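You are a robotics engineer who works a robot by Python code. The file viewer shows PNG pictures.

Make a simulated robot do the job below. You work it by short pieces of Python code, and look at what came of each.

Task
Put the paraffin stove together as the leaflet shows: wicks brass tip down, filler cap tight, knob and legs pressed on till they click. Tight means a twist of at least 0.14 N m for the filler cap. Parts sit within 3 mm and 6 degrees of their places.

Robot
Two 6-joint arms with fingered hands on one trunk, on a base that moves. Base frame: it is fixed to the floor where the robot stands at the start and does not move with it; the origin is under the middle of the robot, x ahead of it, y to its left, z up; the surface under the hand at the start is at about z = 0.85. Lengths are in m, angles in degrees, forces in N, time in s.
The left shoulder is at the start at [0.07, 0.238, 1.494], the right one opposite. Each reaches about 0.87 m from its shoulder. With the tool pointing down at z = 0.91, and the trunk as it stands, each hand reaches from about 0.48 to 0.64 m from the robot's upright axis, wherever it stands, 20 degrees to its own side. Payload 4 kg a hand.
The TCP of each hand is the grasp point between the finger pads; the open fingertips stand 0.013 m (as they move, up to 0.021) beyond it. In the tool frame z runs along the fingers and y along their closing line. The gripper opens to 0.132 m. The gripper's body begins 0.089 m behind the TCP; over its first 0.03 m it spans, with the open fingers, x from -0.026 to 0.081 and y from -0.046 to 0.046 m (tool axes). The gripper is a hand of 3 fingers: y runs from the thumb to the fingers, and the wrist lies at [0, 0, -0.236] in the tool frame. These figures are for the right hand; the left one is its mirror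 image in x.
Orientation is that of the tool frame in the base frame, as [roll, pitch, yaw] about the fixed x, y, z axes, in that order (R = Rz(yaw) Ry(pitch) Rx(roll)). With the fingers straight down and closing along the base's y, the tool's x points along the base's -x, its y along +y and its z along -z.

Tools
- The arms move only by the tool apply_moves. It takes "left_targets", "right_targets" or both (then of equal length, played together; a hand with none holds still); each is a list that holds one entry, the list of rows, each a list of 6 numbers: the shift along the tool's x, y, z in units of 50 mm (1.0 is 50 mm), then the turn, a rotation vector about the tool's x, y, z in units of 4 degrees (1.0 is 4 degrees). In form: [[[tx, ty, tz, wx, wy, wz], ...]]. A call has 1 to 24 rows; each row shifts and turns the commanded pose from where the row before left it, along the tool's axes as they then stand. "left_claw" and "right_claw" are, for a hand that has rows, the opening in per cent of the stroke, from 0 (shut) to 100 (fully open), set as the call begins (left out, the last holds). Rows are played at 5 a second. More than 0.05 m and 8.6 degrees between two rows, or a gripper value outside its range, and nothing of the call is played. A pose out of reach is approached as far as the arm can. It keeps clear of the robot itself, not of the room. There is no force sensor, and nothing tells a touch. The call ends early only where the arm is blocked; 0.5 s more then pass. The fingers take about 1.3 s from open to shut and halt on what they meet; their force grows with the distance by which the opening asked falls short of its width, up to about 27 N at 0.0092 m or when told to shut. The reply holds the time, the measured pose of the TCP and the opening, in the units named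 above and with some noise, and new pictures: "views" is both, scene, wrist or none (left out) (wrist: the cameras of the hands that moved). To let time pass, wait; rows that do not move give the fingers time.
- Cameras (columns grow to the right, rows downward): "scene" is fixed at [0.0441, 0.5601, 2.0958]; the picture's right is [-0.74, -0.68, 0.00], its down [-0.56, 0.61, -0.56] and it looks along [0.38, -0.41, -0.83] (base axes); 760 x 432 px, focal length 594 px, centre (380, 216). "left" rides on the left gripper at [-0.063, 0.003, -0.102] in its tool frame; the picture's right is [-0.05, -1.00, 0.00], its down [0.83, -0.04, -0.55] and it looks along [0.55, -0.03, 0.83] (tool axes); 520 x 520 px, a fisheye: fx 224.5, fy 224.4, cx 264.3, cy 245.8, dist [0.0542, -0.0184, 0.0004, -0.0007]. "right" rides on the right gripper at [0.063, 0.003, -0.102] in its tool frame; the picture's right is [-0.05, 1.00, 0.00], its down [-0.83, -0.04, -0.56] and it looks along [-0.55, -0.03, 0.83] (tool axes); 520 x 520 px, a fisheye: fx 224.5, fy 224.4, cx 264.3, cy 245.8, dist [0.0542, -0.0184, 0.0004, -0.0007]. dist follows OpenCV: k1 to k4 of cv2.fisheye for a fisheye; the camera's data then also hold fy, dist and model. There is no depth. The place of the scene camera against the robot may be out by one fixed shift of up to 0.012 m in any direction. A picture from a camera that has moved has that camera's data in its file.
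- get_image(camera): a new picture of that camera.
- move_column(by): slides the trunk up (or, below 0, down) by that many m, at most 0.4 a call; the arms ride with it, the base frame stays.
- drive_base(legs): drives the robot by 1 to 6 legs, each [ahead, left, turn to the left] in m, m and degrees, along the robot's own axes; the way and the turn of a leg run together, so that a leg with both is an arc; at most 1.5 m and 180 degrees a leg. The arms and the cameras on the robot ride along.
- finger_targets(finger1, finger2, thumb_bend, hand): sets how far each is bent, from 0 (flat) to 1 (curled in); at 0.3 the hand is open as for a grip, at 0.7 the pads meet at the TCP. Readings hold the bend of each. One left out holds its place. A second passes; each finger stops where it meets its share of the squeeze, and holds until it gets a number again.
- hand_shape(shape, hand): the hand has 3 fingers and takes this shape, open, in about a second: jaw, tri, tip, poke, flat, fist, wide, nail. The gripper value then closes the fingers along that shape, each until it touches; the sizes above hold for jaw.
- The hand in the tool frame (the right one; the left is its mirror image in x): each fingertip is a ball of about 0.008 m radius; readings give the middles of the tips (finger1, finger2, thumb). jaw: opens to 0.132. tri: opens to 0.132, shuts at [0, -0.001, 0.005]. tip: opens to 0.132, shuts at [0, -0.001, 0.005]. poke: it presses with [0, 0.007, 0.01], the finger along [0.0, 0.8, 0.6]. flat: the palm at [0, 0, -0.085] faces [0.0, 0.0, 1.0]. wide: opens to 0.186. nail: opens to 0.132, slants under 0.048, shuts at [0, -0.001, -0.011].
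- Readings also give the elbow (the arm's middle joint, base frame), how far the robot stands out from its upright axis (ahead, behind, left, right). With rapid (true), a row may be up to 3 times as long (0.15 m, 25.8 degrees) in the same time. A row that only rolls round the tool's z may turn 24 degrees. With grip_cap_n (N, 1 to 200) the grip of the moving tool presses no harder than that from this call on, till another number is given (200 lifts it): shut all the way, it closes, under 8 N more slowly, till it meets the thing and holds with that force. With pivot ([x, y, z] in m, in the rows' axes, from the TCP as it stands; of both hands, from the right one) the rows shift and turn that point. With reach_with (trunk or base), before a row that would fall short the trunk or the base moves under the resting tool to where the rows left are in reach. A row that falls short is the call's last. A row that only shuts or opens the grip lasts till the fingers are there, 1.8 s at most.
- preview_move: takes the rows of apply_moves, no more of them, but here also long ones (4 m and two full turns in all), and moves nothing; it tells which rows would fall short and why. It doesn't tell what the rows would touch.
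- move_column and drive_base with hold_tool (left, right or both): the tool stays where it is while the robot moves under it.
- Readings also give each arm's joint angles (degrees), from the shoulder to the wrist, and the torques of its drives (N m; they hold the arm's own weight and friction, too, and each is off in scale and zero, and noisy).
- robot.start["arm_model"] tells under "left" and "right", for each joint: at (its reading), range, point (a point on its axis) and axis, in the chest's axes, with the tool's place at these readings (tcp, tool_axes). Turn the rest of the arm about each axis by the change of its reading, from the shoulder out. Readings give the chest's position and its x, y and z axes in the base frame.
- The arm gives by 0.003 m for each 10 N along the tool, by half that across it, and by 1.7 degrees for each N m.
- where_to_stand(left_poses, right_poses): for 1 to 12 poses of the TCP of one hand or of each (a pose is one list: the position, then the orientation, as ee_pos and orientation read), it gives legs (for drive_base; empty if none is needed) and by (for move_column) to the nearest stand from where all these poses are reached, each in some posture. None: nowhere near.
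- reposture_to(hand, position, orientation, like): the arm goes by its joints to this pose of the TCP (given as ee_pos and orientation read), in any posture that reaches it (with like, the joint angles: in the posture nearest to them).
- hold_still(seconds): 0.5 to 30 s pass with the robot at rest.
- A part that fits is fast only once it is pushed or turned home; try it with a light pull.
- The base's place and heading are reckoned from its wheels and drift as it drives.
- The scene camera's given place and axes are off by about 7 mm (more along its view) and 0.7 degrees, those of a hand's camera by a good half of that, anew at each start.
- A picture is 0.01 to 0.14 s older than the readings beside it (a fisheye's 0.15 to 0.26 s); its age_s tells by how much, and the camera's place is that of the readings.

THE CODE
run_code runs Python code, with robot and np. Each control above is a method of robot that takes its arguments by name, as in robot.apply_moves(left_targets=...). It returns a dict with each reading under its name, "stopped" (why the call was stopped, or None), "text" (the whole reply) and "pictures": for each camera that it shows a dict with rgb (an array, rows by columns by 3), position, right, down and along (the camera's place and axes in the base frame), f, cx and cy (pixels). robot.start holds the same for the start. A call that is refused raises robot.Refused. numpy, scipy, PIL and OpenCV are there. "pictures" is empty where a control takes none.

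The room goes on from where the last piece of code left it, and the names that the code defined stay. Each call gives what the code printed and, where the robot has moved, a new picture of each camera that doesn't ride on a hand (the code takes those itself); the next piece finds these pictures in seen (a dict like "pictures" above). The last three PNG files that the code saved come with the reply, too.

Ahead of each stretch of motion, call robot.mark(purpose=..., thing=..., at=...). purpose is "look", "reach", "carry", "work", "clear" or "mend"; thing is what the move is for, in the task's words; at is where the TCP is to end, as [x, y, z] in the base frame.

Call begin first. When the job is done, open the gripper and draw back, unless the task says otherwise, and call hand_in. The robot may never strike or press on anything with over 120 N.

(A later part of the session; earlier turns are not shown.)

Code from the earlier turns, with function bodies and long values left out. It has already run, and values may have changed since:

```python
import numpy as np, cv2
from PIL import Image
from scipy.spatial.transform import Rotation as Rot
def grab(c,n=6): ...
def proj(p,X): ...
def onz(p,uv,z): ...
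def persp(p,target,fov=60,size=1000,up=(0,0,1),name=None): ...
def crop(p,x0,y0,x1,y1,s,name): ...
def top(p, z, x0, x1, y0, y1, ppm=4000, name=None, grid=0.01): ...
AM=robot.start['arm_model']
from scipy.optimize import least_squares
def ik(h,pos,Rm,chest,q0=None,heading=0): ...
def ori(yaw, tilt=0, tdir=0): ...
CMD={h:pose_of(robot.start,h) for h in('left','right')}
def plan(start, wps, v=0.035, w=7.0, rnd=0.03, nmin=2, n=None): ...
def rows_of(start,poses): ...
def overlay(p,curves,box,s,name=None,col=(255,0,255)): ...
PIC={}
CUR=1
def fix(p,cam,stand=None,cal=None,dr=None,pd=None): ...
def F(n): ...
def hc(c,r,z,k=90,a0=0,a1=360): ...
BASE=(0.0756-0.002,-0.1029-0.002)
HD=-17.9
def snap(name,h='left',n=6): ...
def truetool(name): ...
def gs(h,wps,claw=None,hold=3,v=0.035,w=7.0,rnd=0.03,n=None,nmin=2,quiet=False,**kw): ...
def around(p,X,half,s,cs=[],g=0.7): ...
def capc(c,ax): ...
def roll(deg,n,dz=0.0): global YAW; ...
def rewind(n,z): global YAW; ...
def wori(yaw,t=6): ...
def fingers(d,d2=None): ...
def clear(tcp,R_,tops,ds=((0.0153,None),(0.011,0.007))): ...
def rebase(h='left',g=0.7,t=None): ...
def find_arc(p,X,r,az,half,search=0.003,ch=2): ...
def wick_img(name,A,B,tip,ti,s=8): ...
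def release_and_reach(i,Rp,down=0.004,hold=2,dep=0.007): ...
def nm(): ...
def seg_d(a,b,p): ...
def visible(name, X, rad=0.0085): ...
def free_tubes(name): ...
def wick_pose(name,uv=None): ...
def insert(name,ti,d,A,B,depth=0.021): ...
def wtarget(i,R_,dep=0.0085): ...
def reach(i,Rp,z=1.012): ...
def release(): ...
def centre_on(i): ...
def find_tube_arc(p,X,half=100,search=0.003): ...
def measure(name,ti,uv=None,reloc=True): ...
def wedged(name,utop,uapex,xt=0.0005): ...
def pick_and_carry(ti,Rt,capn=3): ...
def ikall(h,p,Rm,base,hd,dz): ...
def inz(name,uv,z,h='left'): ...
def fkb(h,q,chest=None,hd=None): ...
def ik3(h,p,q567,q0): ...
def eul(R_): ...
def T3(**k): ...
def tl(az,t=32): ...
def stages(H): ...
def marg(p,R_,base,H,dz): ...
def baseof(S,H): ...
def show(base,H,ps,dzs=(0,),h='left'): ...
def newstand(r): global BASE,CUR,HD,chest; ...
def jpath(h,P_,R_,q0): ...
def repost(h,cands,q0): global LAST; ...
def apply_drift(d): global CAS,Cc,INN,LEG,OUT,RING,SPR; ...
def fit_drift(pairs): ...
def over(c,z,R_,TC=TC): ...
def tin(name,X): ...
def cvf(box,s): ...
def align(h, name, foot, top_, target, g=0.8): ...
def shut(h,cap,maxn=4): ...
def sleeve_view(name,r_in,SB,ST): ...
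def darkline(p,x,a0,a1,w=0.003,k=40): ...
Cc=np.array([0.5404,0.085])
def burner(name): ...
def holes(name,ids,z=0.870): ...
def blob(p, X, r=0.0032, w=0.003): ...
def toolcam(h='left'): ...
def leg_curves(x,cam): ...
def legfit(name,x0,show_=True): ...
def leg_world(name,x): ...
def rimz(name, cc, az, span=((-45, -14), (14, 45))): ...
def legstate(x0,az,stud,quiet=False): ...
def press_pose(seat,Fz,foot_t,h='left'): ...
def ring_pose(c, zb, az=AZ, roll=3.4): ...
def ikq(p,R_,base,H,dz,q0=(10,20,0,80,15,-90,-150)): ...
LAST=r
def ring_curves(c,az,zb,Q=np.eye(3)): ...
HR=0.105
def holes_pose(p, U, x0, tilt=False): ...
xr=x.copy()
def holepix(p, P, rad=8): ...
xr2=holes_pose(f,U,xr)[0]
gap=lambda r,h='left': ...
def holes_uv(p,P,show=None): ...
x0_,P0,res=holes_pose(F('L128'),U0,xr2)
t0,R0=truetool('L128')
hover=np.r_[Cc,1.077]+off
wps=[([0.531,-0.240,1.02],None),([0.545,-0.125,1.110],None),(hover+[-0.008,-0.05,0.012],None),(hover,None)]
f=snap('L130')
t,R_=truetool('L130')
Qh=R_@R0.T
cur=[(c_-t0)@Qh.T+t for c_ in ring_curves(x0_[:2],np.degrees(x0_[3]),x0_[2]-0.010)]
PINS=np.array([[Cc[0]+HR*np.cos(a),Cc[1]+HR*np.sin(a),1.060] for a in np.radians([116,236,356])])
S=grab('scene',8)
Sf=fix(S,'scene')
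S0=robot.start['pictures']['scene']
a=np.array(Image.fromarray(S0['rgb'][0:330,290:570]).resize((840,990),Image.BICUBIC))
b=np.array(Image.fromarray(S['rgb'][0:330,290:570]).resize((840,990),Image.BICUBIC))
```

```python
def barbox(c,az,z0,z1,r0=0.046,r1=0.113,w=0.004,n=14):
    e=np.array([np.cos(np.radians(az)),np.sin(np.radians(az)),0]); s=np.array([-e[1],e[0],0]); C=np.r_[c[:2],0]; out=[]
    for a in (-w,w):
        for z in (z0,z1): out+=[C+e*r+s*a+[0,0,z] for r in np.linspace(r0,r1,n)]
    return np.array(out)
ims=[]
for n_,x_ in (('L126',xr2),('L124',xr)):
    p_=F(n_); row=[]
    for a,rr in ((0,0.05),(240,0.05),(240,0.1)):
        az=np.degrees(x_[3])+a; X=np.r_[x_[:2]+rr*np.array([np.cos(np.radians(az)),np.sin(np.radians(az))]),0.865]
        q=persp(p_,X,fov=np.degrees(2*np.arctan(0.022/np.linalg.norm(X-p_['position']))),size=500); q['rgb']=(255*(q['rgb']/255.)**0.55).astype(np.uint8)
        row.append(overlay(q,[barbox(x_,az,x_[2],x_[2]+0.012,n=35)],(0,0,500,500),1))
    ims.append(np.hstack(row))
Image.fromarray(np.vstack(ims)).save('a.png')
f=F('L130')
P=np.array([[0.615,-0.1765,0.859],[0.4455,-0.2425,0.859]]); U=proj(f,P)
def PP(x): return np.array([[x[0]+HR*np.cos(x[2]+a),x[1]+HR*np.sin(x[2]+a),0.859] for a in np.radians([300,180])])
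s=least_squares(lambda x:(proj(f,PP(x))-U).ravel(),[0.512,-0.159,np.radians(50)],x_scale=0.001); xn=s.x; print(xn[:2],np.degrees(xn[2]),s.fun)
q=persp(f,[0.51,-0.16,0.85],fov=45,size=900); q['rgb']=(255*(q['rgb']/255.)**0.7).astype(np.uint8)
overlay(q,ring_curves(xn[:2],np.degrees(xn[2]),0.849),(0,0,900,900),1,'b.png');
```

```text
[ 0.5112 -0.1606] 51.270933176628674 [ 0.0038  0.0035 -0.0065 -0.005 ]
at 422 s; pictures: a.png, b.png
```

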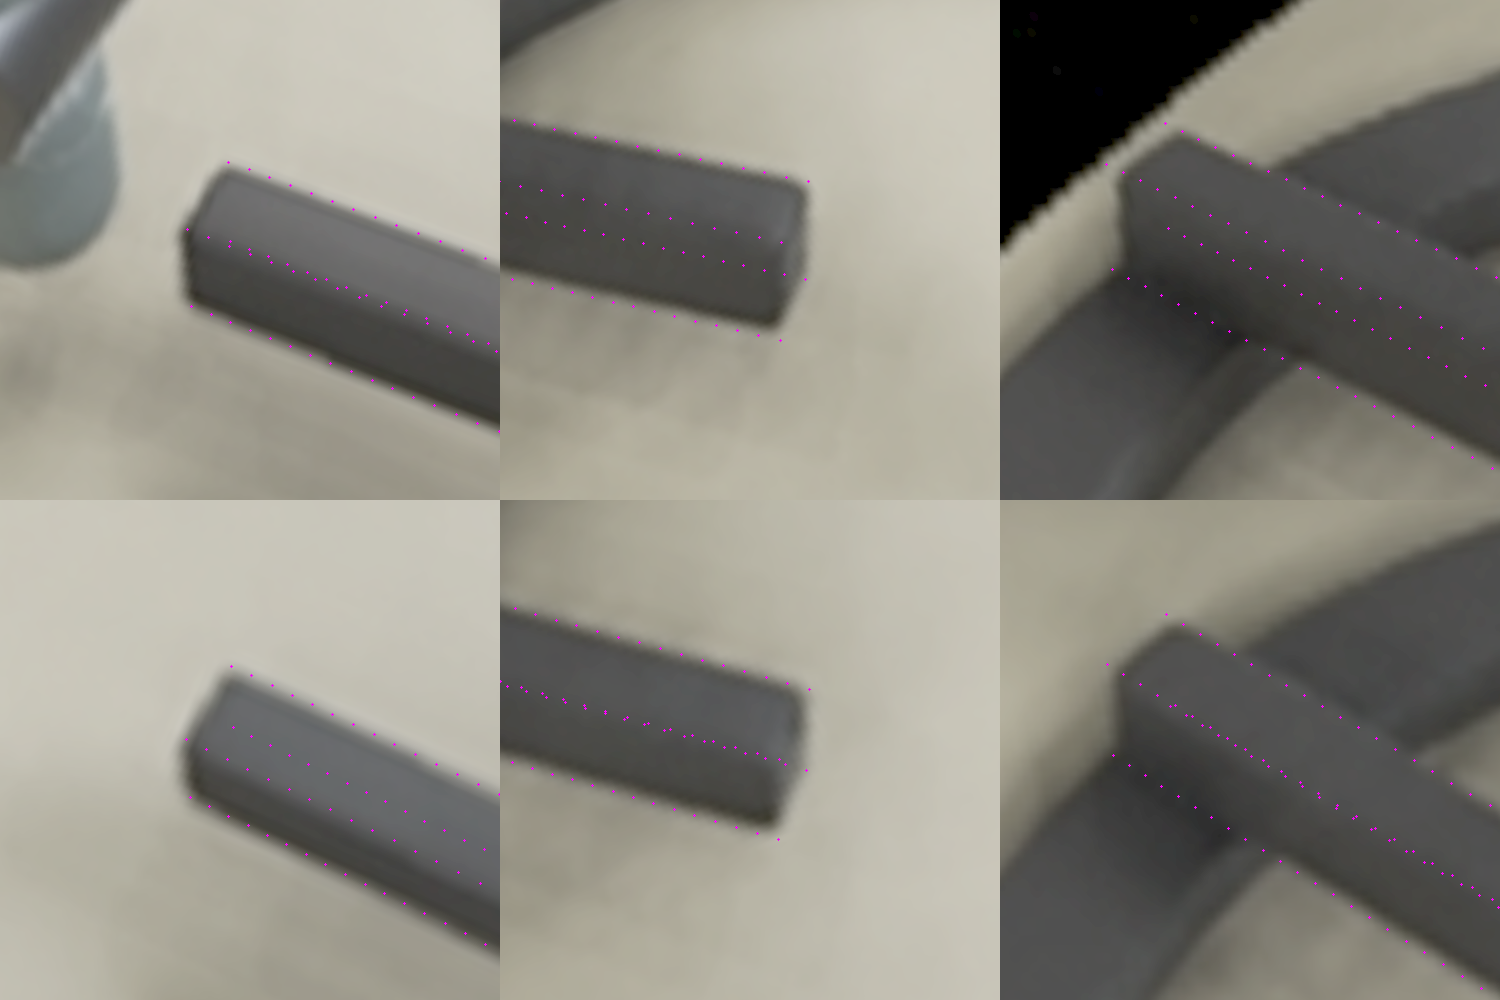

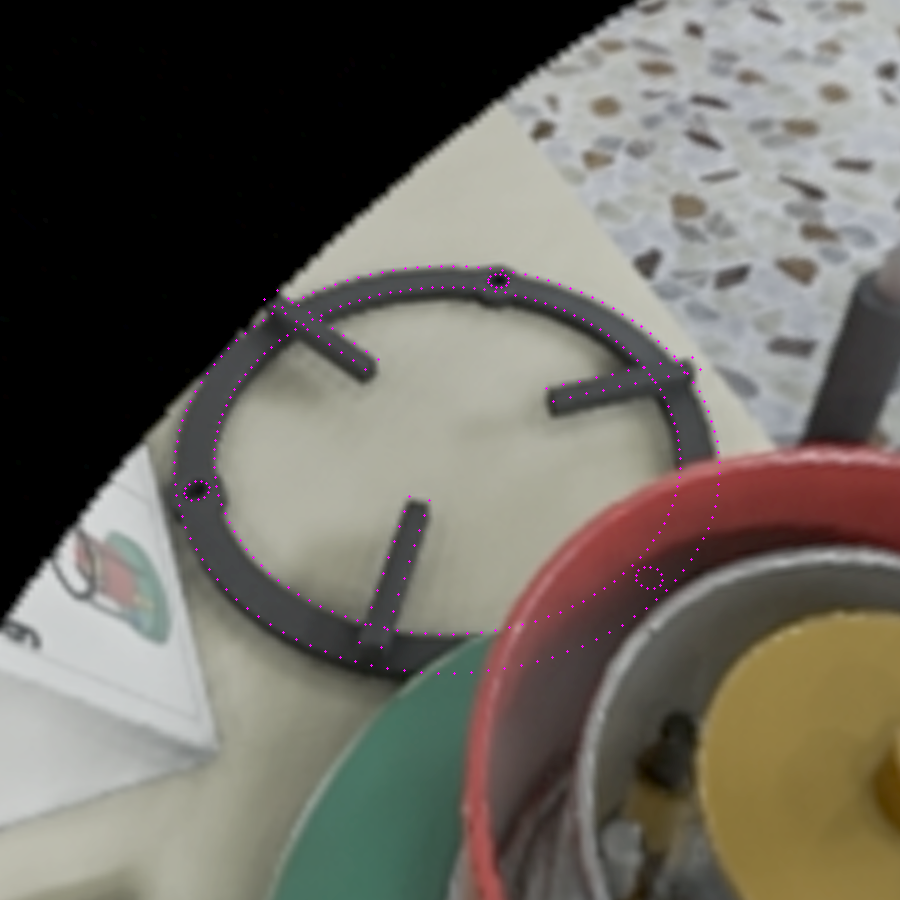

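```python
def bar_pose(h,c,zmid,az,rg=0.072,al=7.0,ro=6.0):
    e=np.array([np.cos(np.radians(az)),np.sin(np.radians(az)),0]); yaw=az+180 if h=='left' else az
    R0_=ori(yaw); v=-e*al-R0_[:,1]*ro; R_=ori(yaw,np.linalg.norm(v),np.degrees(np.arctan2(v[1],v[0])))
    return np.r_[c[:2],zmid]+e*rg-R_@np.array([0,-0.0005,0.0045]),R_
AZB={'left':120,'right':240}
def both(c,zmid,az0,**k): return {h:bar_pose(h,c,zmid,az0+AZB[h],**k) for h in AZB}
Ct=np.array([0.541,0.086]); a0=np.degrees(xn[2])
keys=[both(xn,0.865,a0),both(xn,0.93,a0),both(xn+[-0.005,0,0],1.10,a0),both((xn[:2]+Ct)/2,1.11,54),both(Ct,1.10,56),both(Ct,1.06,56),both(Ct,1.14,56)]
def chk2(h,p,Rm,base,hd,dz=0):
    q0=[20,10,0,90,10,-100,-70] if h=='left' else [20,10,0,90,-10,-100,0]
    q,e,el=ik(h,p,Rm,np.array([base[0]+0.003,base[1],1.495+dz]),q0=q0,heading=hd)
    rg=np.array(AM[h]['range']); m=np.minimum(q-rg[:,0],rg[:,1]-q); m[2]=99; m[3]=min(q[3]-20,144-q[3])
    return (m.min() if e<0.5 else -e),q,el
res=[]
for bx in (-0.03,0.0,0.02):
    for by in (-0.18,-0.14,-0.10,-0.06):
        for hd in (-10,0,10,20):
            m=min(chk2(h,*k[h],(bx,by),hd)[0] for k in [keys[0],keys[2],keys[4],keys[6]] for h in AZB); res.append((round(m,1),bx,by,hd))
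res.sort(reverse=True); print(res[:15])
print(robot.start['stands out'])
```

```text
[(np.float64(-98.5), -0.03, -0.14, 0), (np.float64(-98.9), -0.03, -0.06, -10), (np.float64(-106.9), -0.03, -0.18, 0), (np.float64(-108.7), 0.0, -0.14, 0), (np.float64(-109.2), 0.0, -0.06, -10), (np.float64(-113.7), 0.0, -0.18, 0), (np.float64(-115.2), 0.02, -0.14, 0), (np.float64(-117.9), 0.02, -0.06, -10), (np.float64(-118.1), -0.03, -0.18, 10), (np.float64(-119.1), -0.03, -0.1, 0), (np.float64(-119.8), 0.02, -0.18, 0), (np.float64(-125.7), -0.03, -0.1, -10), (np.float64(-125.8), 0.0, -0.18, 10), (np.float64(-130.0), 0.0, -0.1, 0), (np.float64(-130.4), 0.02, -0.18, 10)]
[0.647, 0.235, 0.42, 0.302]
at 422 s; pictures: none, as the robot has not moved
```

```python
for base,hd in (((-0.0,-0.12),0),):
    for k in keys:
        for h in AZB:
            m,q,el=chk2(h,*k[h],base,hd); print(h,np.round(k[h][0],3),np.round(k[h][1][:,2],2),round(m,1),np.round(q[[0,1,3,4,5,6]]).astype(int),np.round(el,2))
```

```text
left [ 0.439 -0.151  0.869] [ 0.14  0.08 -0.99] -59.6 [ 18 -23  47 -18 -66 -85] [ 0.19 -0.01  1.22]
right [ 0.537 -0.229  0.869] [ 0.05  0.15 -0.99] 9.2 [ 26 -10  46   0 -69 163] [ 0.23 -0.3   1.22]
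left [ 0.439 -0.151  0.934] [ 0.14  0.08 -0.99] -81.1 [ 14 -23  65 -12 -82 -91] [ 0.17 -0.01  1.22]
right [ 0.537 -0.229  0.934] [ 0.05  0.15 -0.99] 9.2 [ 21 -11  65  -2 -83 163] [ 0.21 -0.3   1.21]
left [ 0.434 -0.151  1.104] [ 0.14  0.08 -0.99] -119.4 [  18  -23   92   -4 -115  -93] [ 0.19 -0.01  1.23]
right [ 0.532 -0.229  1.104] [ 0.05  0.15 -0.99] 2.6 [  24  -16   92   -7 -112  162] [ 0.22 -0.27  1.23]
left [ 0.454 -0.031  1.114] [ 0.13  0.09 -0.99] -49.4 [  13  -23  107  -20 -115 -101] [ 0.16 -0.01  1.21]
right [ 0.555 -0.104  1.114] [ 0.05  0.15 -0.99] -31.6 [  37  -23   68   -4 -106  168] [ 0.27 -0.23  1.28]
left [0.469 0.09  1.104] [ 0.13  0.1  -0.99] 0.7 [  11  -12  112  -20 -114 -102] [0.16 0.05 1.19]
right [0.572 0.02  1.104] [ 0.04  0.16 -0.99] -75.1 [ 71 -23   2  17 -73 170] [ 0.36 -0.23  1.43]
left [0.469 0.09  1.064] [ 0.13  0.1  -0.99] 7.4 [   8  -11  108  -18 -108 -100] [0.14 0.05 1.19]
right [0.572 0.02  1.064] [ 0.04  0.16 -0.99] -70.2 [ 66 -23   2  15 -67 169] [ 0.35 -0.23  1.41]
left [0.469 0.09  1.144] [ 0.13  0.1  -0.99] -14.9 [  11  -18  117  -28 -115 -107] [0.16 0.02 1.2 ]
right [0.572 0.02  1.144] [ 0.04  0.16 -0.99] -79.5 [ 75 -23   2  18 -78 171] [ 0.36 -0.23  1.45]
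at 422 s; pictures: none, as the robot has not moved
```

```python
def bar_pose(h,c,zmid,az,yawoff,cm,rg=0.072,al=7.0,dl=0.003):
    # yawoff: tool yaw minus bar azimuth; cm: azimuth of the side on which the ring's weight hangs
    e=np.array([np.cos(np.radians(az)),np.sin(np.radians(az)),0]); yaw=az+yawoff; R0_=ori(yaw)
    s=np.sign(R0_[:,1]@np.array([np.cos(np.radians(cm)),np.sin(np.radians(cm)),0]))   # +1: fingers on that side
    ro=np.degrees(np.arcsin((s*dl+0.001)/0.022)); v=-e*al+R0_[:,1]*ro
    R_=ori(yaw,np.linalg.norm(v),np.degrees(np.arctan2(v[1],v[0])))
    return np.r_[c[:2],zmid]+e*rg-R_@np.array([0,-0.0005,0.0045]),R_
PAIRS={'P1':dict(left=(120,180),right=(240,180),cm=0),'P1b':dict(left=(120,0),right=(240,0),cm=0),'P2':dict(left=(0,180),right=(240,180),cm=120),'P2b':dict(left=(0,180),right=(240,0),cm=120)}
def both(P,c,zmid,az0,**k): 
    P=PAIRS[P]; return {h:bar_pose(h,c,zmid,az0+P[h][0],P[h][1],az0+P['cm'],**k) for h in ('left','right')}
def chk2(h,p,Rm,base,hd,dz=0):
    yaw=np.degrees(np.arctan2(Rm[1,0],Rm[0,0]))-hd; q7=((90 if h=='left' else -90)-(yaw-180)+180)%360-180
    q0=[20,-10,0,70,0,-90,q7]
    q,e,el=ik(h,p,Rm,np.array([base[0]+0.003,base[1],1.495+dz]),q0=q0,heading=hd)
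    rg=np.array(AM[h]['range']); m=np.minimum(q-rg[:,0],rg[:,1]-q); m[2]=99; m[3]=min(q[3]-20,144-q[3])
    return (m.min() if e<0.5 else -e),q,el
from scipy.optimize import minimize
def score(P,x,verbose=False):
    bx,by,hd,dz=x; ms=[]
    for z,d in ((0.865,dz),(0.92,dz),(1.105,0 if dz>-0.24 else dz+0.24)):
        k=both(P,xn,z,a0)
        for h in k:
            m,q,el=chk2(h,*k[h],(bx,by),hd,d); ms.append(m)
            if verbose: print(h,np.round(k[h][0],3),np.round(k[h][1][:,2],2),round(m,1),np.round(q[[0,1,3,4,5,6]]).astype(int),'elbow',np.round(el,2),'wrist',np.round(k[h][0]-0.236*k[h][1][:,2],3))
    return min(ms)
import time
for P,hds in (('P1',(0,10,20)),('P2',(-20,-10,0))):
    for hd in hds:
        for dz in (-0.08,-0.16):
            k=both(P,xn,0.865,a0); mid=np.mean([k[h][0]-0.236*k[h][1][:,2] for h in k],0); d=np.array([np.cos(np.radians(hd)),np.sin(np.radians(hd))]); b0=mid[:2]-0.55*d
            s=minimize(lambda b:-score(P,(b[0],b[1],hd,dz)),b0,method='Nelder-Mead',options=dict(xatol=0.004,fatol=0.3,initial_simplex=[b0,b0+[0.03,0],b0+[0,0.03]],maxfev=35))
            print(P,hd,dz,np.round(s.x,3),round(-s.fun,1))
```

```text
P1 0 -0.08 [-0.087 -0.258] -12.7
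P1 0 -0.16 [-0.112 -0.261] -2.0
P1 10 -0.08 [-0.081 -0.345] -6.4
P1 10 -0.16 [-0.106 -0.352] 0.7
P1 20 -0.08 [-0.064 -0.429] -1.3
P1 20 -0.16 [-0.094 -0.44 ] 2.5
P2 -20 -0.08 [0.018 0.021] -6.4
P2 -20 -0.16 [-0.005  0.009] 0.2
P2 -10 -0.08 [ 0.01  -0.059] -2.9
P2 -10 -0.16 [-0.023 -0.061] 4.8
P2 0 -0.08 [ 0.004 -0.174] -3.7
P2 0 -0.16 [-0.019 -0.178] 2.2
at 422 s; pictures: none, as the robot has not moved
```

```python
Sf=fix(S,'scene')
uvTL=np.array([290+158/4,378/4])-0.5; uvTR=np.array([290+673/4,60/4])-0.5; uvBR=np.array([290+789/4,473/4])-0.5
BR=onz(Sf,uvBR,0.85); BL=onz(F('L130'),proj(F('L130'),[0.639,-0.0635,0.859]),0.85); print(BL,BR)
def leaf(x):
    u=(BR-BL); u/=np.linalg.norm(u); n=np.array([-u[1],u[0],0]); up=n*np.sin(x[1])+np.array([0,0,np.cos(x[1])]); return np.array([BL+up*x[0],BR+up*x[0]]),up,u
s=least_squares(lambda x:(proj(Sf,leaf(x)[0])-[uvTL,uvTR]).ravel(),[0.3,0.3]); print(s.x,np.degrees(s.x[1]),s.fun,leaf(s.x)[0])
LUP,LU=leaf(s.x)[1:]; LH=s.x[0]; LW=np.linalg.norm(BR-BL)
def dleaf(P):
    P=np.atleast_2d(P)-BL; a=np.clip(P@LU,0,LW); b=np.clip(P@LUP,0,LH); return np.linalg.norm(P-a[:,None]*LU-b[:,None]*LUP,axis=1)
def handpts(h,p,R_,op=0.03):
    sx=1 if h=='right' else -1
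    body=np.array([[sx*x,y,z] for x in (-0.026,0.03,0.081) for y in (-0.046,0,0.046) for z in (-0.089,-0.119)])
    fing=np.array([[x,y,z] for x in (-0.024,0.024) for y,z in ((op+0.008,0.005),(-op-0.008,0.005),(0.062,-0.035),(-0.062,-0.035))])
    return p+np.vstack([body,fing])@R_.T
def seg_d(a,b,P):
    P=np.atleast_2d(P); t=np.clip((P-a)@(b-a)/((b-a)@(b-a)),0,1); return np.linalg.norm(P-a-t[:,None]*(b-a),axis=1)
PIN=np.array([[Ct[0]+HR*np.cos(a),Ct[1]+HR*np.sin(a),1.060] for a in np.radians([116,236,356])])
STOVE=np.vstack([PIN,hc(Ct,0.0725,1.03,36),[np.r_[p_[:2],z] for p_ in PIN for z in (0.95,1.0)]])
def clear(P,x,**kw):
    bx,by,hd,dz=x; k=both(P,xn,0.865,a0,**kw); out={}
    for h in k:
        m,q,el=chk2(h,*k[h],(bx,by),hd,dz); pts=fkb(h,q,np.array([bx+0.003,by,1.495+dz]),hd)[2]
        hp=handpts(h,*k[h]); 
        print(h,'hand-leaflet',dleaf(hp).min().round(3),'wrist axis-leaflet',dleaf(pts[5]).min().round(3),'forearm axis-stove',seg_d(pts[4],pts[5],STOVE).min().round(3),'hand-stove',min(np.linalg.norm(STOVE-p_,axis=1).min() for p_ in hp).round(3),'pts',np.round(pts[3:6],3).tolist())
        out[h]=pts
    print('wrists',np.linalg.norm(out['left'][5]-out['right'][5]).round(3))
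def score(P,x,verbose=False,**kw):
    bx,by,hd,dz=x; ms=[]
    for z,d in ((0.865,dz),(0.92,dz),(1.105,0 if dz>-0.24 else dz+0.24)):
        k=both(P,xn,z,a0,**kw)
        for h in k:
            m,q,el=chk2(h,*k[h],(bx,by),hd,d); ms.append(m)
            if verbose: print(h,np.round(k[h][0],3),np.round(k[h][1][:,2],2),round(m,1),np.round(q[[0,1,3,4,5,6]]).astype(int),'elbow',np.round(el,2))
    return min(ms)
for kw in (dict(al=7),dict(al=11,dl=0.002,rg=0.073)):
    for dz in (-0.16,-0.20):
        hd=-10; b0=np.array([-0.025,-0.06])
        s=minimize(lambda b:-score('P2',(b[0],b[1],hd,dz),**kw),b0,method='Nelder-Mead',options=dict(xatol=0.004,fatol=0.3,initial_simplex=[b0,b0+[0.03,0],b0+[0,0.03]],maxfev=30))
        x=(s.x[0],s.x[1],hd,dz); print(kw,np.round(x,3),-s.fun); score('P2',x,True,**kw); clear('P2',x,**kw)
```

```text
[ 0.6389 -0.0684  0.85  ] [ 0.6031 -0.4882  0.85  ]
[0.3025 0.5287] 30.29369544085349 [ 0.5669  0.6812 -0.5974 -0.7885] [[ 0.791  -0.0814  1.1112]
 [ 0.7551 -0.5011  1.1112]]
{'al': 7} [ -0.023  -0.062 -10.     -0.16 ] 4.640428430532069
left [ 0.557 -0.104  0.869] [-0.22  0.02 -0.98] 6.2 [ 53 -16  27  -6 -93 166] elbow [0.33 0.02 1.18]
right [ 0.538 -0.228  0.869] [-0.13  0.08 -0.99] 6.9 [ 45 -16  43  -6 -96 -19] elbow [ 0.25 -0.26  1.14]
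left [ 0.557 -0.104  0.924] [-0.22  0.02 -0.98] 5.4 [  50  -18   43   -7 -106  165] elbow [0.32 0.02 1.16]
right [ 0.538 -0.228  0.924] [-0.13  0.08 -0.99] 5.7 [  44  -17   53   -8 -106  -20] elbow [ 0.25 -0.26  1.14]
left [ 0.557 -0.104  1.109] [-0.22  0.02 -0.98] 4.6 [  50  -18   47   -8 -110  165] elbow [0.32 0.02 1.32]
right [ 0.538 -0.228  1.109] [-0.13  0.08 -0.99] 4.9 [  45  -18   56   -8 -110  -20] elbow [ 0.25 -0.25  1.3 ]
left hand-leaflet 0.025 wrist axis-leaflet 0.15 forearm axis-stove 0.078 hand-stove 0.063 pts [[0.331, 0.025, 1.176], [0.415, -0.02, 1.132], [0.608, -0.109, 1.1]]
right hand-leaflet 0.037 wrist axis-leaflet 0.175 forearm axis-stove 0.252 hand-stove 0.164 pts [[0.254, -0.263, 1.139], [0.354, -0.254, 1.107], [0.569, -0.247, 1.103]]
wrists 0.144
{'al': 7} [ -0.039  -0.063 -10.     -0.2  ] 5.637953783137071
left [ 0.557 -0.104  0.869] [-0.22  0.02 -0.98] 6.3 [ 57 -16  28  -5 -98 166] elbow [0.33 0.02 1.15]
right [ 0.538 -0.228  0.869] [-0.13  0.08 -0.99] 6.6 [  49  -16   42   -6 -100  -19] elbow [ 0.25 -0.26  1.12]
left [ 0.557 -0.104  0.924] [-0.22  0.02 -0.98] 5.9 [  55  -17   41   -6 -109  165] elbow [0.32 0.02 1.15]
right [ 0.538 -0.228  0.924] [-0.13  0.08 -0.99] 5.6 [  50  -17   51   -6 -109  -19] elbow [ 0.25 -0.26  1.12]
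left [ 0.557 -0.104  1.109] [-0.22  0.02 -0.98] 6.1 [  55  -17   38   -5 -106  165] elbow [0.32 0.02 1.34]
right [ 0.538 -0.228  1.109] [-0.13  0.08 -0.99] 5.9 [  49  -17   49   -6 -107  -19] elbow [ 0.25 -0.26  1.32]
left hand-leaflet 0.025 wrist axis-leaflet 0.15 forearm axis-stove 0.069 hand-stove 0.063 pts [[0.325, 0.024, 1.153], [0.413, -0.021, 1.116], [0.608, -0.109, 1.1]]
right hand-leaflet 0.037 wrist axis-leaflet 0.175 forearm axis-stove 0.252 hand-stove 0.164 pts [[0.253, -0.264, 1.118], [0.355, -0.255, 1.093], [0.569, -0.247, 1.103]]
wrists 0.144
{'al': 11, 'dl': 0.002, 'rg': 0.073} [ -0.036  -0.072 -10.     -0.16 ] 5.924622975476524
left [ 0.558 -0.103  0.869] [-0.22 -0.06 -0.97] 6.0 [ 54 -13  26   1 -92 163] elbow [0.33 0.03 1.18]
right [ 0.539 -0.229  0.869] [-0.11  0.16 -0.98] 8.3 [ 48 -15  37   0 -92 -20] elbow [ 0.25 -0.28  1.15]
left [ 0.558 -0.103  0.924] [-0.22 -0.06 -0.97] 8.8 [  51  -14   42   -1 -105  163] elbow [0.32 0.03 1.16]
right [ 0.539 -0.229  0.924] [-0.11  0.16 -0.98] 7.2 [  47  -16   49   -1 -103  -19] elbow [ 0.25 -0.28  1.15]
left [ 0.558 -0.103  1.109] [-0.22 -0.06 -0.97] 5.9 [  51  -15   47   -1 -109  163] elbow [0.31 0.03 1.32]
right [ 0.539 -0.229  1.109] [-0.11  0.16 -0.98] 6.7 [  47  -16   53   -1 -107  -19] elbow [ 0.25 -0.27  1.31]
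left hand-leaflet 0.024 wrist axis-leaflet 0.149 forearm axis-stove 0.07 hand-stove 0.064 pts [[0.327, 0.031, 1.178], [0.414, -0.009, 1.133], [0.611, -0.088, 1.099]]
right hand-leaflet 0.037 wrist axis-leaflet 0.176 forearm axis-stove 0.273 hand-stove 0.173 pts [[0.252, -0.282, 1.151], [0.351, -0.274, 1.115], [0.565, -0.267, 1.101]]
wrists 0.185
{'al': 11, 'dl': 0.002, 'rg': 0.073} [ -0.048  -0.067 -10.     -0.2  ] 7.12516626951161
left [ 0.558 -0.103  0.869] [-0.22 -0.06 -0.97] 7.9 [ 57 -14  28   1 -96 163] elbow [0.32 0.03 1.15]
right [ 0.539 -0.229  0.869] [-0.11  0.16 -0.98] 8.4 [ 51 -15  39   0 -97 -19] elbow [ 0.25 -0.28  1.12]
left [ 0.558 -0.103  0.924] [-0.22 -0.06 -0.97] 7.1 [  55  -14   41    0 -108  164] elbow [0.32 0.03 1.14]
right [ 0.539 -0.229  0.924] [-0.11  0.16 -0.98] 7.5 [  51  -16   48    0 -107  -19] elbow [ 0.25 -0.27  1.13]
left [ 0.558 -0.103  1.109] [-0.22 -0.06 -0.97] 8.2 [  55  -14   38    0 -105  164] elbow [0.32 0.03 1.34]
right [ 0.539 -0.229  1.109] [-0.11  0.16 -0.98] 7.7 [  51  -15   46    0 -105  -19] elbow [ 0.25 -0.28  1.32]
left hand-leaflet 0.024 wrist axis-leaflet 0.149 forearm axis-stove 0.06 hand-stove 0.064 pts [[0.322, 0.032, 1.152], [0.412, -0.008, 1.115], [0.611, -0.088, 1.099]]
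right hand-leaflet 0.037 wrist axis-leaflet 0.176 forearm axis-stove 0.271 hand-stove 0.173 pts [[0.249, -0.279, 1.124], [0.351, -0.272, 1.097], [0.565, -0.267, 1.101]]
wrists 0.185
at 422 s; pictures: none, as the robot has not moved
```

```python
for P,hds in (('P1',(0,10,20)),('P2',(0,))):
  for kw in (dict(al=11,dl=0.002,rg=0.073),):
    for hd in hds:
      for dz in (-0.18,-0.24) if P=='P1' else (-0.16,):
        k=both(P,xn,0.865,a0,**kw); mid=np.mean([k[h][0]-0.236*k[h][1][:,2] for h in k],0); d=np.array([np.cos(np.radians(hd)),np.sin(np.radians(hd))]); b0=mid[:2]-0.6*d
        s=minimize(lambda b:-score(P,(b[0],b[1],hd,dz),**kw),b0,method='Nelder-Mead',options=dict(xatol=0.004,fatol=0.3,initial_simplex=[b0,b0+[0.03,0],b0+[0,0.03]],maxfev=35))
        x=(s.x[0],s.x[1],hd,dz); print('==',P,np.round(x,3),-s.fun); score(P,x,True,**kw); clear(P,x,**kw)
```

```text
== P1 [-0.098 -0.27   0.    -0.18 ] 0.12070268910965964
left [ 0.438 -0.15   0.869] [ 0.2   0.02 -0.98] 2.6 [ 16 -20  91 -21 -96 -99] elbow [ 0.08 -0.15  1.04]
right [ 0.538 -0.229  0.869] [ 0.06  0.23 -0.97] 1.6 [ 57 -21  22   0 -73  -4] elbow [ 0.24 -0.39  1.18]
left [ 0.438 -0.15   0.924] [ 0.2   0.02 -0.98] 0.3 [  19  -23   97  -24 -104 -102] elbow [ 0.1  -0.16  1.05]
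right [ 0.538 -0.229  0.924] [ 0.06  0.23 -0.97] 0.2 [ 53 -23  39  -2 -87  -4] elbow [ 0.22 -0.39  1.16]
left [ 0.438 -0.15   1.109] [ 0.2   0.02 -0.98] 0.1 [  19  -23   97  -24 -105 -102] elbow [ 0.1  -0.16  1.23]
right [ 0.538 -0.229  1.109] [ 0.06  0.23 -0.97] 0.1 [ 53 -23  40  -2 -88  -4] elbow [ 0.22 -0.38  1.34]
left hand-leaflet 0.168 wrist axis-leaflet 0.333 forearm axis-stove 0.182 hand-stove 0.102 pts [[0.082, -0.146, 1.035], [0.187, -0.155, 1.038], [0.392, -0.154, 1.101]]
right hand-leaflet 0.045 wrist axis-leaflet 0.209 forearm axis-stove 0.288 hand-stove 0.172 pts [[0.238, -0.393, 1.179], [0.325, -0.355, 1.134], [0.524, -0.283, 1.099]]
wrists 0.185
== P1 [-0.117 -0.27   0.    -0.24 ] 0.33286023098110107
left [ 0.438 -0.15   0.869] [ 0.2   0.02 -0.98] 1.9 [  23  -21   93  -22 -104 -100] elbow [ 0.09 -0.15  0.99]
right [ 0.538 -0.229  0.869] [ 0.06  0.23 -0.97] 1.8 [ 62 -21  23   2 -80  -3] elbow [ 0.23 -0.39  1.14]
left [ 0.438 -0.15   0.924] [ 0.2   0.02 -0.98] 0.3 [  27  -23   97  -24 -112 -102] elbow [ 0.11 -0.16  1.01]
right [ 0.538 -0.229  0.924] [ 0.06  0.23 -0.97] 0.7 [ 61 -22  36   1 -91  -2] elbow [ 0.23 -0.39  1.14]
left [ 0.438 -0.15   1.109] [ 0.2   0.02 -0.98] 1.9 [  23  -21   93  -22 -104 -100] elbow [ 0.09 -0.15  1.23]
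right [ 0.538 -0.229  1.109] [ 0.06  0.23 -0.97] 1.8 [ 62 -21  23   2 -80  -3] elbow [ 0.23 -0.39  1.38]
left hand-leaflet 0.168 wrist axis-leaflet 0.333 forearm axis-stove 0.182 hand-stove 0.102 pts [[0.095, -0.148, 0.992], [0.198, -0.157, 1.01], [0.392, -0.154, 1.101]]
right hand-leaflet 0.045 wrist axis-leaflet 0.209 forearm axis-stove 0.288 hand-stove 0.172 pts [[0.23, -0.392, 1.144], [0.322, -0.354, 1.11], [0.524, -0.283, 1.099]]
wrists 0.185
== P1 [-0.102 -0.356 10.    -0.18 ] 2.5087385297253384
left [ 0.438 -0.15   0.869] [ 0.2   0.02 -0.98] 4.5 [  22  -18   83  -17  -94 -106] elbow [ 0.08 -0.19  1.05]
right [ 0.538 -0.229  0.869] [ 0.06  0.23 -0.97] 4.0 [ 56 -19  25   0 -73   4] elbow [ 0.25 -0.43  1.17]
left [ 0.438 -0.15   0.924] [ 0.2   0.02 -0.98] 2.8 [  25  -20   89  -19 -102 -108] elbow [ 0.09 -0.19  1.05]
right [ 0.538 -0.229  0.924] [ 0.06  0.23 -0.97] 2.6 [ 53 -20  40  -2 -86   4] elbow [ 0.24 -0.42  1.16]
left [ 0.438 -0.15   1.109] [ 0.2   0.02 -0.98] 2.6 [  25  -20   89  -19 -103 -108] elbow [ 0.1  -0.19  1.24]
right [ 0.538 -0.229  1.109] [ 0.06  0.23 -0.97] 2.5 [ 53 -20  41  -2 -87   4] elbow [ 0.24 -0.42  1.34]
left hand-leaflet 0.168 wrist axis-leaflet 0.333 forearm axis-stove 0.182 hand-stove 0.102 pts [[0.082, -0.186, 1.045], [0.187, -0.181, 1.044], [0.392, -0.154, 1.101]]
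right hand-leaflet 0.045 wrist axis-leaflet 0.209 forearm axis-stove 0.288 hand-stove 0.172 pts [[0.253, -0.43, 1.171], [0.336, -0.381, 1.128], [0.524, -0.283, 1.099]]
wrists 0.185
== P1 [-0.12  -0.363 10.    -0.24 ] 2.6674384951040295
left [ 0.438 -0.15   0.869] [ 0.2   0.02 -0.98] 4.8 [  28  -18   85  -17 -102 -107] elbow [ 0.09 -0.19  1.  ]
right [ 0.538 -0.229  0.869] [ 0.06  0.23 -0.97] 3.2 [ 63 -19  23   1 -78   5] elbow [ 0.25 -0.43  1.14]
left [ 0.438 -0.15   0.924] [ 0.2   0.02 -0.98] 3.6 [  32  -19   89  -18 -110 -108] elbow [ 0.11 -0.19  1.02]
right [ 0.538 -0.229  0.924] [ 0.06  0.23 -0.97] 2.7 [ 61 -20  36   0 -89   6] elbow [ 0.24 -0.43  1.14]
left [ 0.438 -0.15   1.109] [ 0.2   0.02 -0.98] 4.8 [  28  -18   85  -17 -102 -107] elbow [ 0.09 -0.19  1.24]
right [ 0.538 -0.229  1.109] [ 0.06  0.23 -0.97] 3.2 [ 63 -19  23   1 -78   5] elbow [ 0.25 -0.43  1.38]
left hand-leaflet 0.168 wrist axis-leaflet 0.333 forearm axis-stove 0.182 hand-stove 0.102 pts [[0.093, -0.188, 1.002], [0.197, -0.182, 1.016], [0.392, -0.154, 1.101]]
right hand-leaflet 0.045 wrist axis-leaflet 0.209 forearm axis-stove 0.288 hand-stove 0.172 pts [[0.249, -0.433, 1.144], [0.335, -0.383, 1.109], [0.524, -0.283, 1.099]]
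wrists 0.185
== P1 [-0.091 -0.446 20.    -0.18 ] 4.441015036781174
left [ 0.438 -0.15   0.869] [ 0.2   0.02 -0.98] 6.3 [  28  -17   73  -13  -92 -114] elbow [ 0.09 -0.23  1.06]
right [ 0.538 -0.229  0.869] [ 0.06  0.23 -0.97] 5.7 [ 55 -17  27  -1 -73  12] elbow [ 0.27 -0.47  1.16]
left [ 0.438 -0.15   0.924] [ 0.2   0.02 -0.98] 4.9 [  31  -18   80  -14 -100 -115] elbow [ 0.1  -0.23  1.07]
right [ 0.538 -0.229  0.924] [ 0.06  0.23 -0.97] 4.5 [ 52 -18  42  -2 -85  13] elbow [ 0.26 -0.46  1.15]
left [ 0.438 -0.15   1.109] [ 0.2   0.02 -0.98] 4.8 [  31  -18   80  -14 -101 -115] elbow [ 0.1  -0.23  1.25]
right [ 0.538 -0.229  1.109] [ 0.06  0.23 -0.97] 4.4 [ 52 -19  42  -2 -86  13] elbow [ 0.26 -0.46  1.33]
left hand-leaflet 0.168 wrist axis-leaflet 0.333 forearm axis-stove 0.182 hand-stove 0.102 pts [[0.087, -0.229, 1.06], [0.19, -0.209, 1.054], [0.392, -0.154, 1.101]]
right hand-leaflet 0.045 wrist axis-leaflet 0.209 forearm axis-stove 0.288 hand-stove 0.172 pts [[0.275, -0.467, 1.165], [0.351, -0.407, 1.124], [0.524, -0.283, 1.099]]
wrists 0.185
== P1 [-0.108 -0.451 20.    -0.24 ] 4.8770023642849765
left [ 0.438 -0.15   0.869] [ 0.2   0.02 -0.98] 5.9 [  34  -17   75  -13  -99 -113] elbow [ 0.09 -0.23  1.02]
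right [ 0.538 -0.229  0.869] [ 0.06  0.23 -0.97] 5.7 [ 60 -17  29   0 -80  13] elbow [ 0.27 -0.47  1.13]
left [ 0.438 -0.15   0.924] [ 0.2   0.02 -0.98] 4.9 [  38  -18   79  -14 -107 -114] elbow [ 0.11 -0.23  1.03]
right [ 0.538 -0.229  0.924] [ 0.06  0.23 -0.97] 4.9 [ 60 -18  39   0 -90  14] elbow [ 0.27 -0.46  1.13]
left [ 0.438 -0.15   1.109] [ 0.2   0.02 -0.98] 5.9 [  34  -17   75  -13  -99 -113] elbow [ 0.09 -0.23  1.26]
right [ 0.538 -0.229  1.109] [ 0.06  0.23 -0.97] 5.7 [ 60 -17  29   0 -80  13] elbow [ 0.27 -0.47  1.37]
left hand-leaflet 0.168 wrist axis-leaflet 0.333 forearm axis-stove 0.182 hand-stove 0.102 pts [[0.094, -0.227, 1.02], [0.198, -0.207, 1.028], [0.392, -0.154, 1.101]]
right hand-leaflet 0.045 wrist axis-leaflet 0.209 forearm axis-stove 0.288 hand-stove 0.172 pts [[0.269, -0.468, 1.128], [0.349, -0.406, 1.099], [0.524, -0.283, 1.099]]
wrists 0.185
== P2 [-0.028 -0.183  0.    -0.16 ] 4.14538512151141
left [ 0.558 -0.103  0.869] [-0.22 -0.06 -0.97] 6.2 [ 54 -13  26  -2 -93 153] elbow [ 0.31 -0.02  1.18]
right [ 0.539 -0.229  0.869] [-0.11  0.16 -0.98] 6.1 [ 38 -17  54  -3 -98 -10] elbow [ 0.25 -0.33  1.11]
left [ 0.558 -0.103  0.924] [-0.22 -0.06 -0.97] 8.7 [  51  -14   42   -3 -106  153] elbow [ 0.3  -0.03  1.16]
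right [ 0.539 -0.229  0.924] [-0.11  0.16 -0.98] 4.8 [  39  -18   62   -4 -107  -10] elbow [ 0.26 -0.32  1.12]
left [ 0.558 -0.103  1.109] [-0.22 -0.06 -0.97] 4.6 [  51  -15   47   -3 -110  153] elbow [ 0.3  -0.03  1.32]
right [ 0.539 -0.229  1.109] [-0.11  0.16 -0.98] 4.1 [  40  -19   65   -4 -111  -10] elbow [ 0.26 -0.32  1.28]
left hand-leaflet 0.024 wrist axis-leaflet 0.149 forearm axis-stove 0.084 hand-stove 0.064 pts [[0.311, -0.02, 1.177], [0.403, -0.044, 1.132], [0.611, -0.088, 1.099]]
right hand-leaflet 0.037 wrist axis-leaflet 0.176 forearm axis-stove 0.279 hand-stove 0.173 pts [[0.254, -0.329, 1.113], [0.354, -0.304, 1.09], [0.565, -0.267, 1.101]]
wrists 0.185
at 422 s; pictures: none, as the robot has not moved
```

```python
pr=grab('right',3); Image.fromarray(pr['rgb']).resize((1040,1040),Image.BICUBIC).save('a.png')
fr=fix(pr,'right',CUR)
top(fr,0.0,-0.7,0.7,-1.2,0.2,ppm=700,name='b.png',grid=0.1);
top(Sf,0.0,-0.7,0.7,-1.2,0.2,ppm=700,name='c.png',grid=0.1);
```

```text
at 422 s; pictures: a.png, b.png, c.png
```

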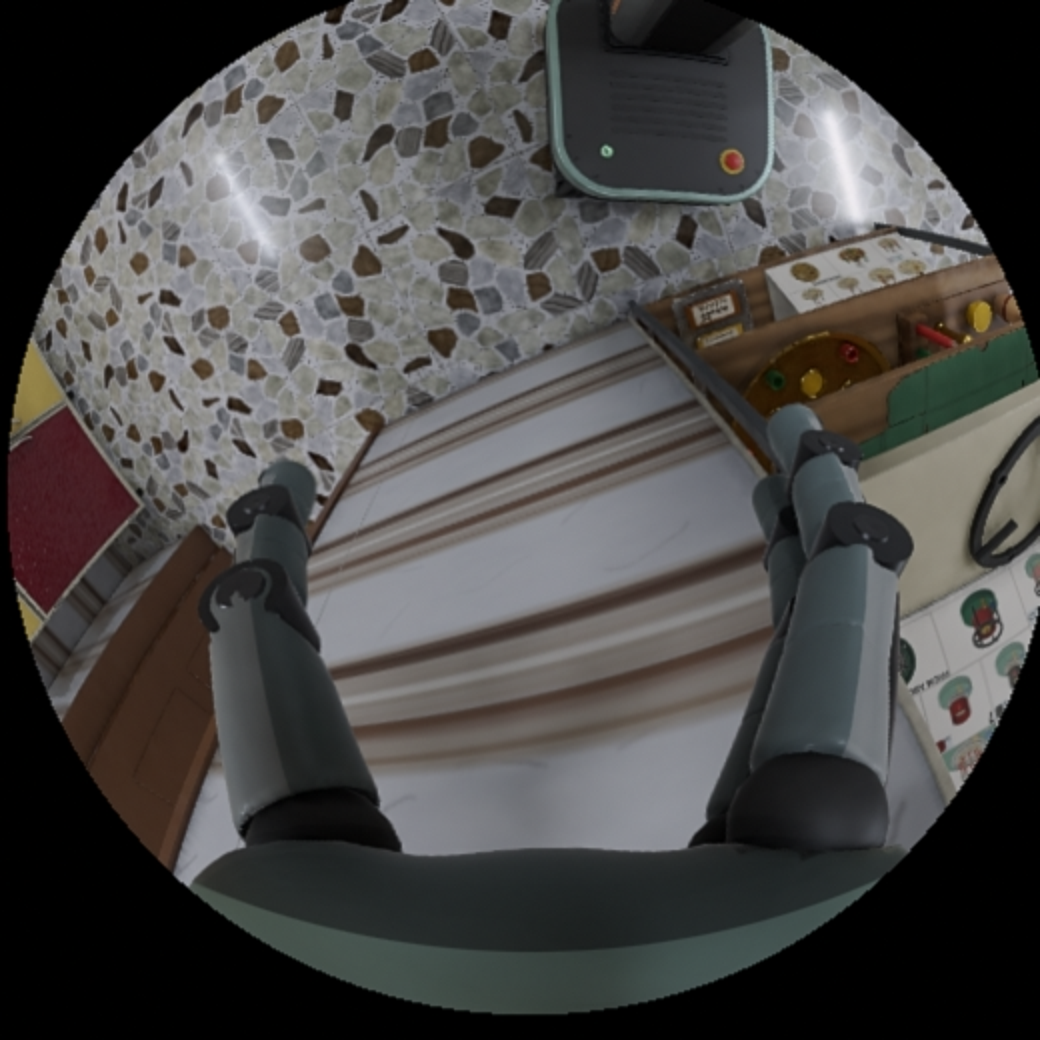

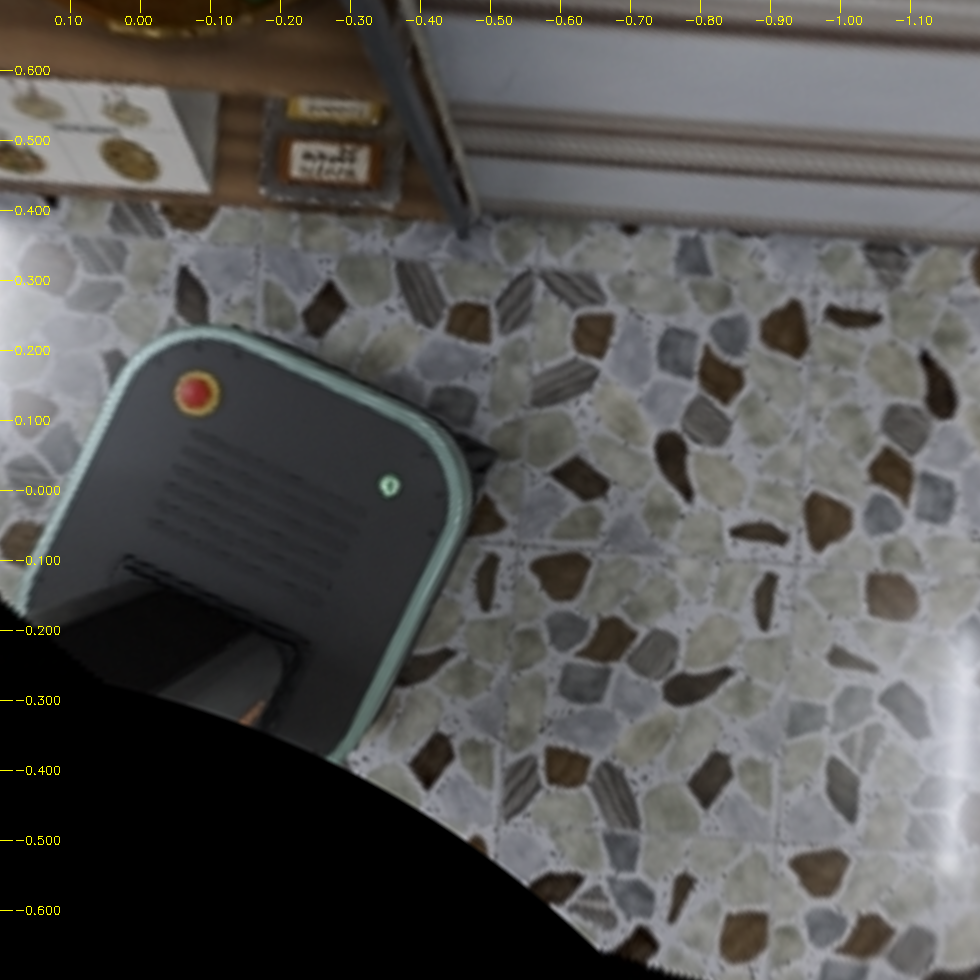

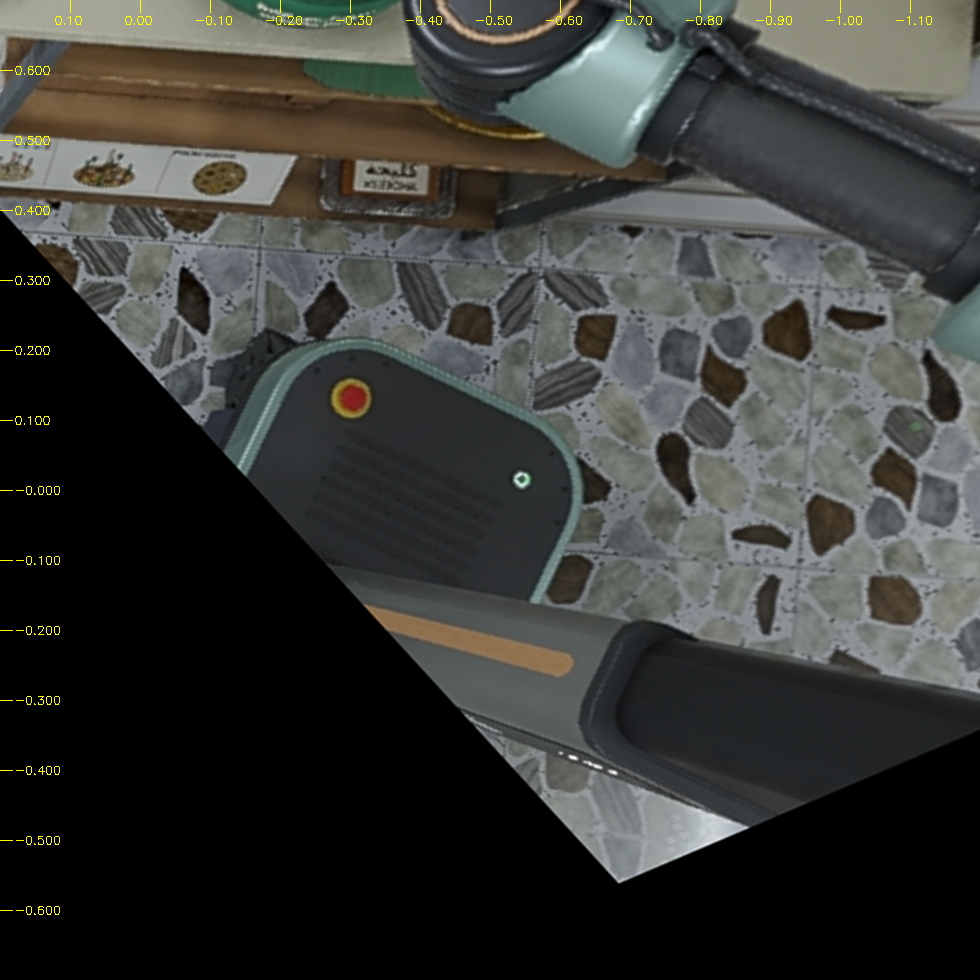

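```python
KW=dict(al=10.5,dl=0.002,rg=0.073)
for hd in (-3,0):
    dz=-0.17; b0=np.array([-0.03,-0.183+hd*-0.011])
    s=minimize(lambda b:-score('P2',(b[0],b[1],hd,dz),**KW),b0,method='Nelder-Mead',options=dict(xatol=0.002,fatol=0.2,initial_simplex=[b0,b0+[0.02,0],b0+[0,0.02]],maxfev=40))
    x=(s.x[0],s.x[1],hd,dz); print('==',np.round(x,3),-s.fun); score('P2',x,True,**KW); clear('P2',x,**KW)
XS=x
# preview in base-relative terms from the present stand
Zr=Rot.from_euler('z',HD-XS[2],degrees=True).as_matrix()
T=lambda p,R_:(Zr@(p-np.r_[XS[0],XS[1],0])+np.r_[BASE,0],Zr@R_)
k=both('P2',xn,1.09,a0,**KW); k2=both('P2',xn,0.865+0.17,a0,**KW)
pl=plan(CMD['left'],[T(*k['left'])],n=12)+plan(T(*k['left']),[T(*k2['left'])],n=3); pr_=plan(CMD['right'],[T(*k['right'])],n=12)+plan(T(*k['right']),[T(*k2['right'])],n=3)
r=robot.preview_move(left_targets=[rows_of(CMD['left'],pl)],right_targets=[rows_of(CMD['right'],pr_)]); print(r['text'])
```

```text
== [-0.037 -0.147 -3.    -0.17 ] 5.370578115377299
left [ 0.557 -0.103  0.869] [-0.22 -0.06 -0.97] 5.4 [ 55 -14  25  -1 -93 156] elbow [ 0.31 -0.    1.17]
right [ 0.539 -0.229  0.869] [-0.11  0.15 -0.98] 6.9 [ 42 -16  50  -2 -98 -13] elbow [ 0.25 -0.31  1.12]
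left [ 0.557 -0.103  0.924] [-0.22 -0.06 -0.97] 8.4 [  52  -15   41   -2 -106  156] elbow [ 0.3  -0.01  1.16]
right [ 0.539 -0.229  0.924] [-0.11  0.15 -0.98] 5.7 [  42  -17   59   -3 -107  -13] elbow [ 0.25 -0.31  1.12]
left [ 0.557 -0.103  1.109] [-0.22 -0.06 -0.97] 6.4 [  52  -15   44   -3 -109  156] elbow [ 0.3  -0.01  1.33]
right [ 0.539 -0.229  1.109] [-0.11  0.15 -0.98] 5.4 [  43  -18   60   -3 -109  -12] elbow [ 0.25 -0.3   1.29]
left hand-leaflet 0.025 wrist axis-leaflet 0.15 forearm axis-stove 0.079 hand-stove 0.063 pts [[0.313, -0.004, 1.174], [0.405, -0.033, 1.13], [0.609, -0.09, 1.1]]
right hand-leaflet 0.038 wrist axis-leaflet 0.177 forearm axis-stove 0.276 hand-stove 0.172 pts [[0.251, -0.312, 1.116], [0.352, -0.293, 1.092], [0.564, -0.265, 1.102]]
wrists 0.182
== [-0.033 -0.18   0.    -0.17 ] 4.64796105705712
left [ 0.557 -0.103  0.869] [-0.22 -0.06 -0.97] 5.6 [ 55 -14  26  -2 -94 154] elbow [ 0.31 -0.02  1.17]
right [ 0.539 -0.229  0.869] [-0.11  0.15 -0.98] 6.2 [ 39 -17  54  -3 -99 -10] elbow [ 0.25 -0.33  1.11]
left [ 0.557 -0.103  0.924] [-0.22 -0.06 -0.97] 8.3 [  52  -15   41   -3 -106  153] elbow [ 0.3  -0.02  1.16]
right [ 0.539 -0.229  0.924] [-0.11  0.15 -0.98] 5.0 [  40  -18   62   -4 -108  -10] elbow [ 0.26 -0.32  1.11]
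left [ 0.557 -0.103  1.109] [-0.22 -0.06 -0.97] 6.1 [  52  -15   44   -3 -109  153] elbow [ 0.3  -0.03  1.33]
right [ 0.539 -0.229  1.109] [-0.11  0.15 -0.98] 4.6 [  41  -18   64   -4 -110  -10] elbow [ 0.26 -0.32  1.28]
left hand-leaflet 0.025 wrist axis-leaflet 0.15 forearm axis-stove 0.084 hand-stove 0.063 pts [[0.309, -0.019, 1.174], [0.402, -0.044, 1.13], [0.609, -0.09, 1.1]]
right hand-leaflet 0.038 wrist axis-leaflet 0.177 forearm axis-stove 0.277 hand-stove 0.172 pts [[0.253, -0.326, 1.107], [0.353, -0.302, 1.085], [0.564, -0.265, 1.102]]
wrists 0.182
left hand would fall short: row 6, 7, 8, 9, 10, 11, 12, 13, 14 (row 6: joint 5 at its end (1 is at the shoulder); short by 0.047 m and 5.0 degrees; another posture of the arm reaches the last pose; with reach_with the robot looks for a place from which the rows are in reach)
right hand would fall short: row 4, 5, 6, 7, 8, 9, 10, 11, 12, 13, 14, 15 (row 4: joint 5 at its end (1 is at the shoulder); short by 0.016 m and 3.0 degrees; no clear posture reaches the last pose from here; it does with the base 0.0 m ahead and 0.1 to the left; it does with the tool turned by [10.0, -11.0, -2.0] degrees about the base axes; with reach_with the robot looks for a place from which the rows are in reach)
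left fingertips at the last pose, as now bent (base frame): [[0.515, -0.421, 1.033], [0.494, -0.432, 1.038], [0.506, -0.428, 1.038]]
right fingertips at the last pose, as now bent (base frame): [[0.51, -0.524, 1.034], [0.508, -0.547, 1.029], [0.361, -0.525, 1.039]]
at 422 s; pictures: scene
```

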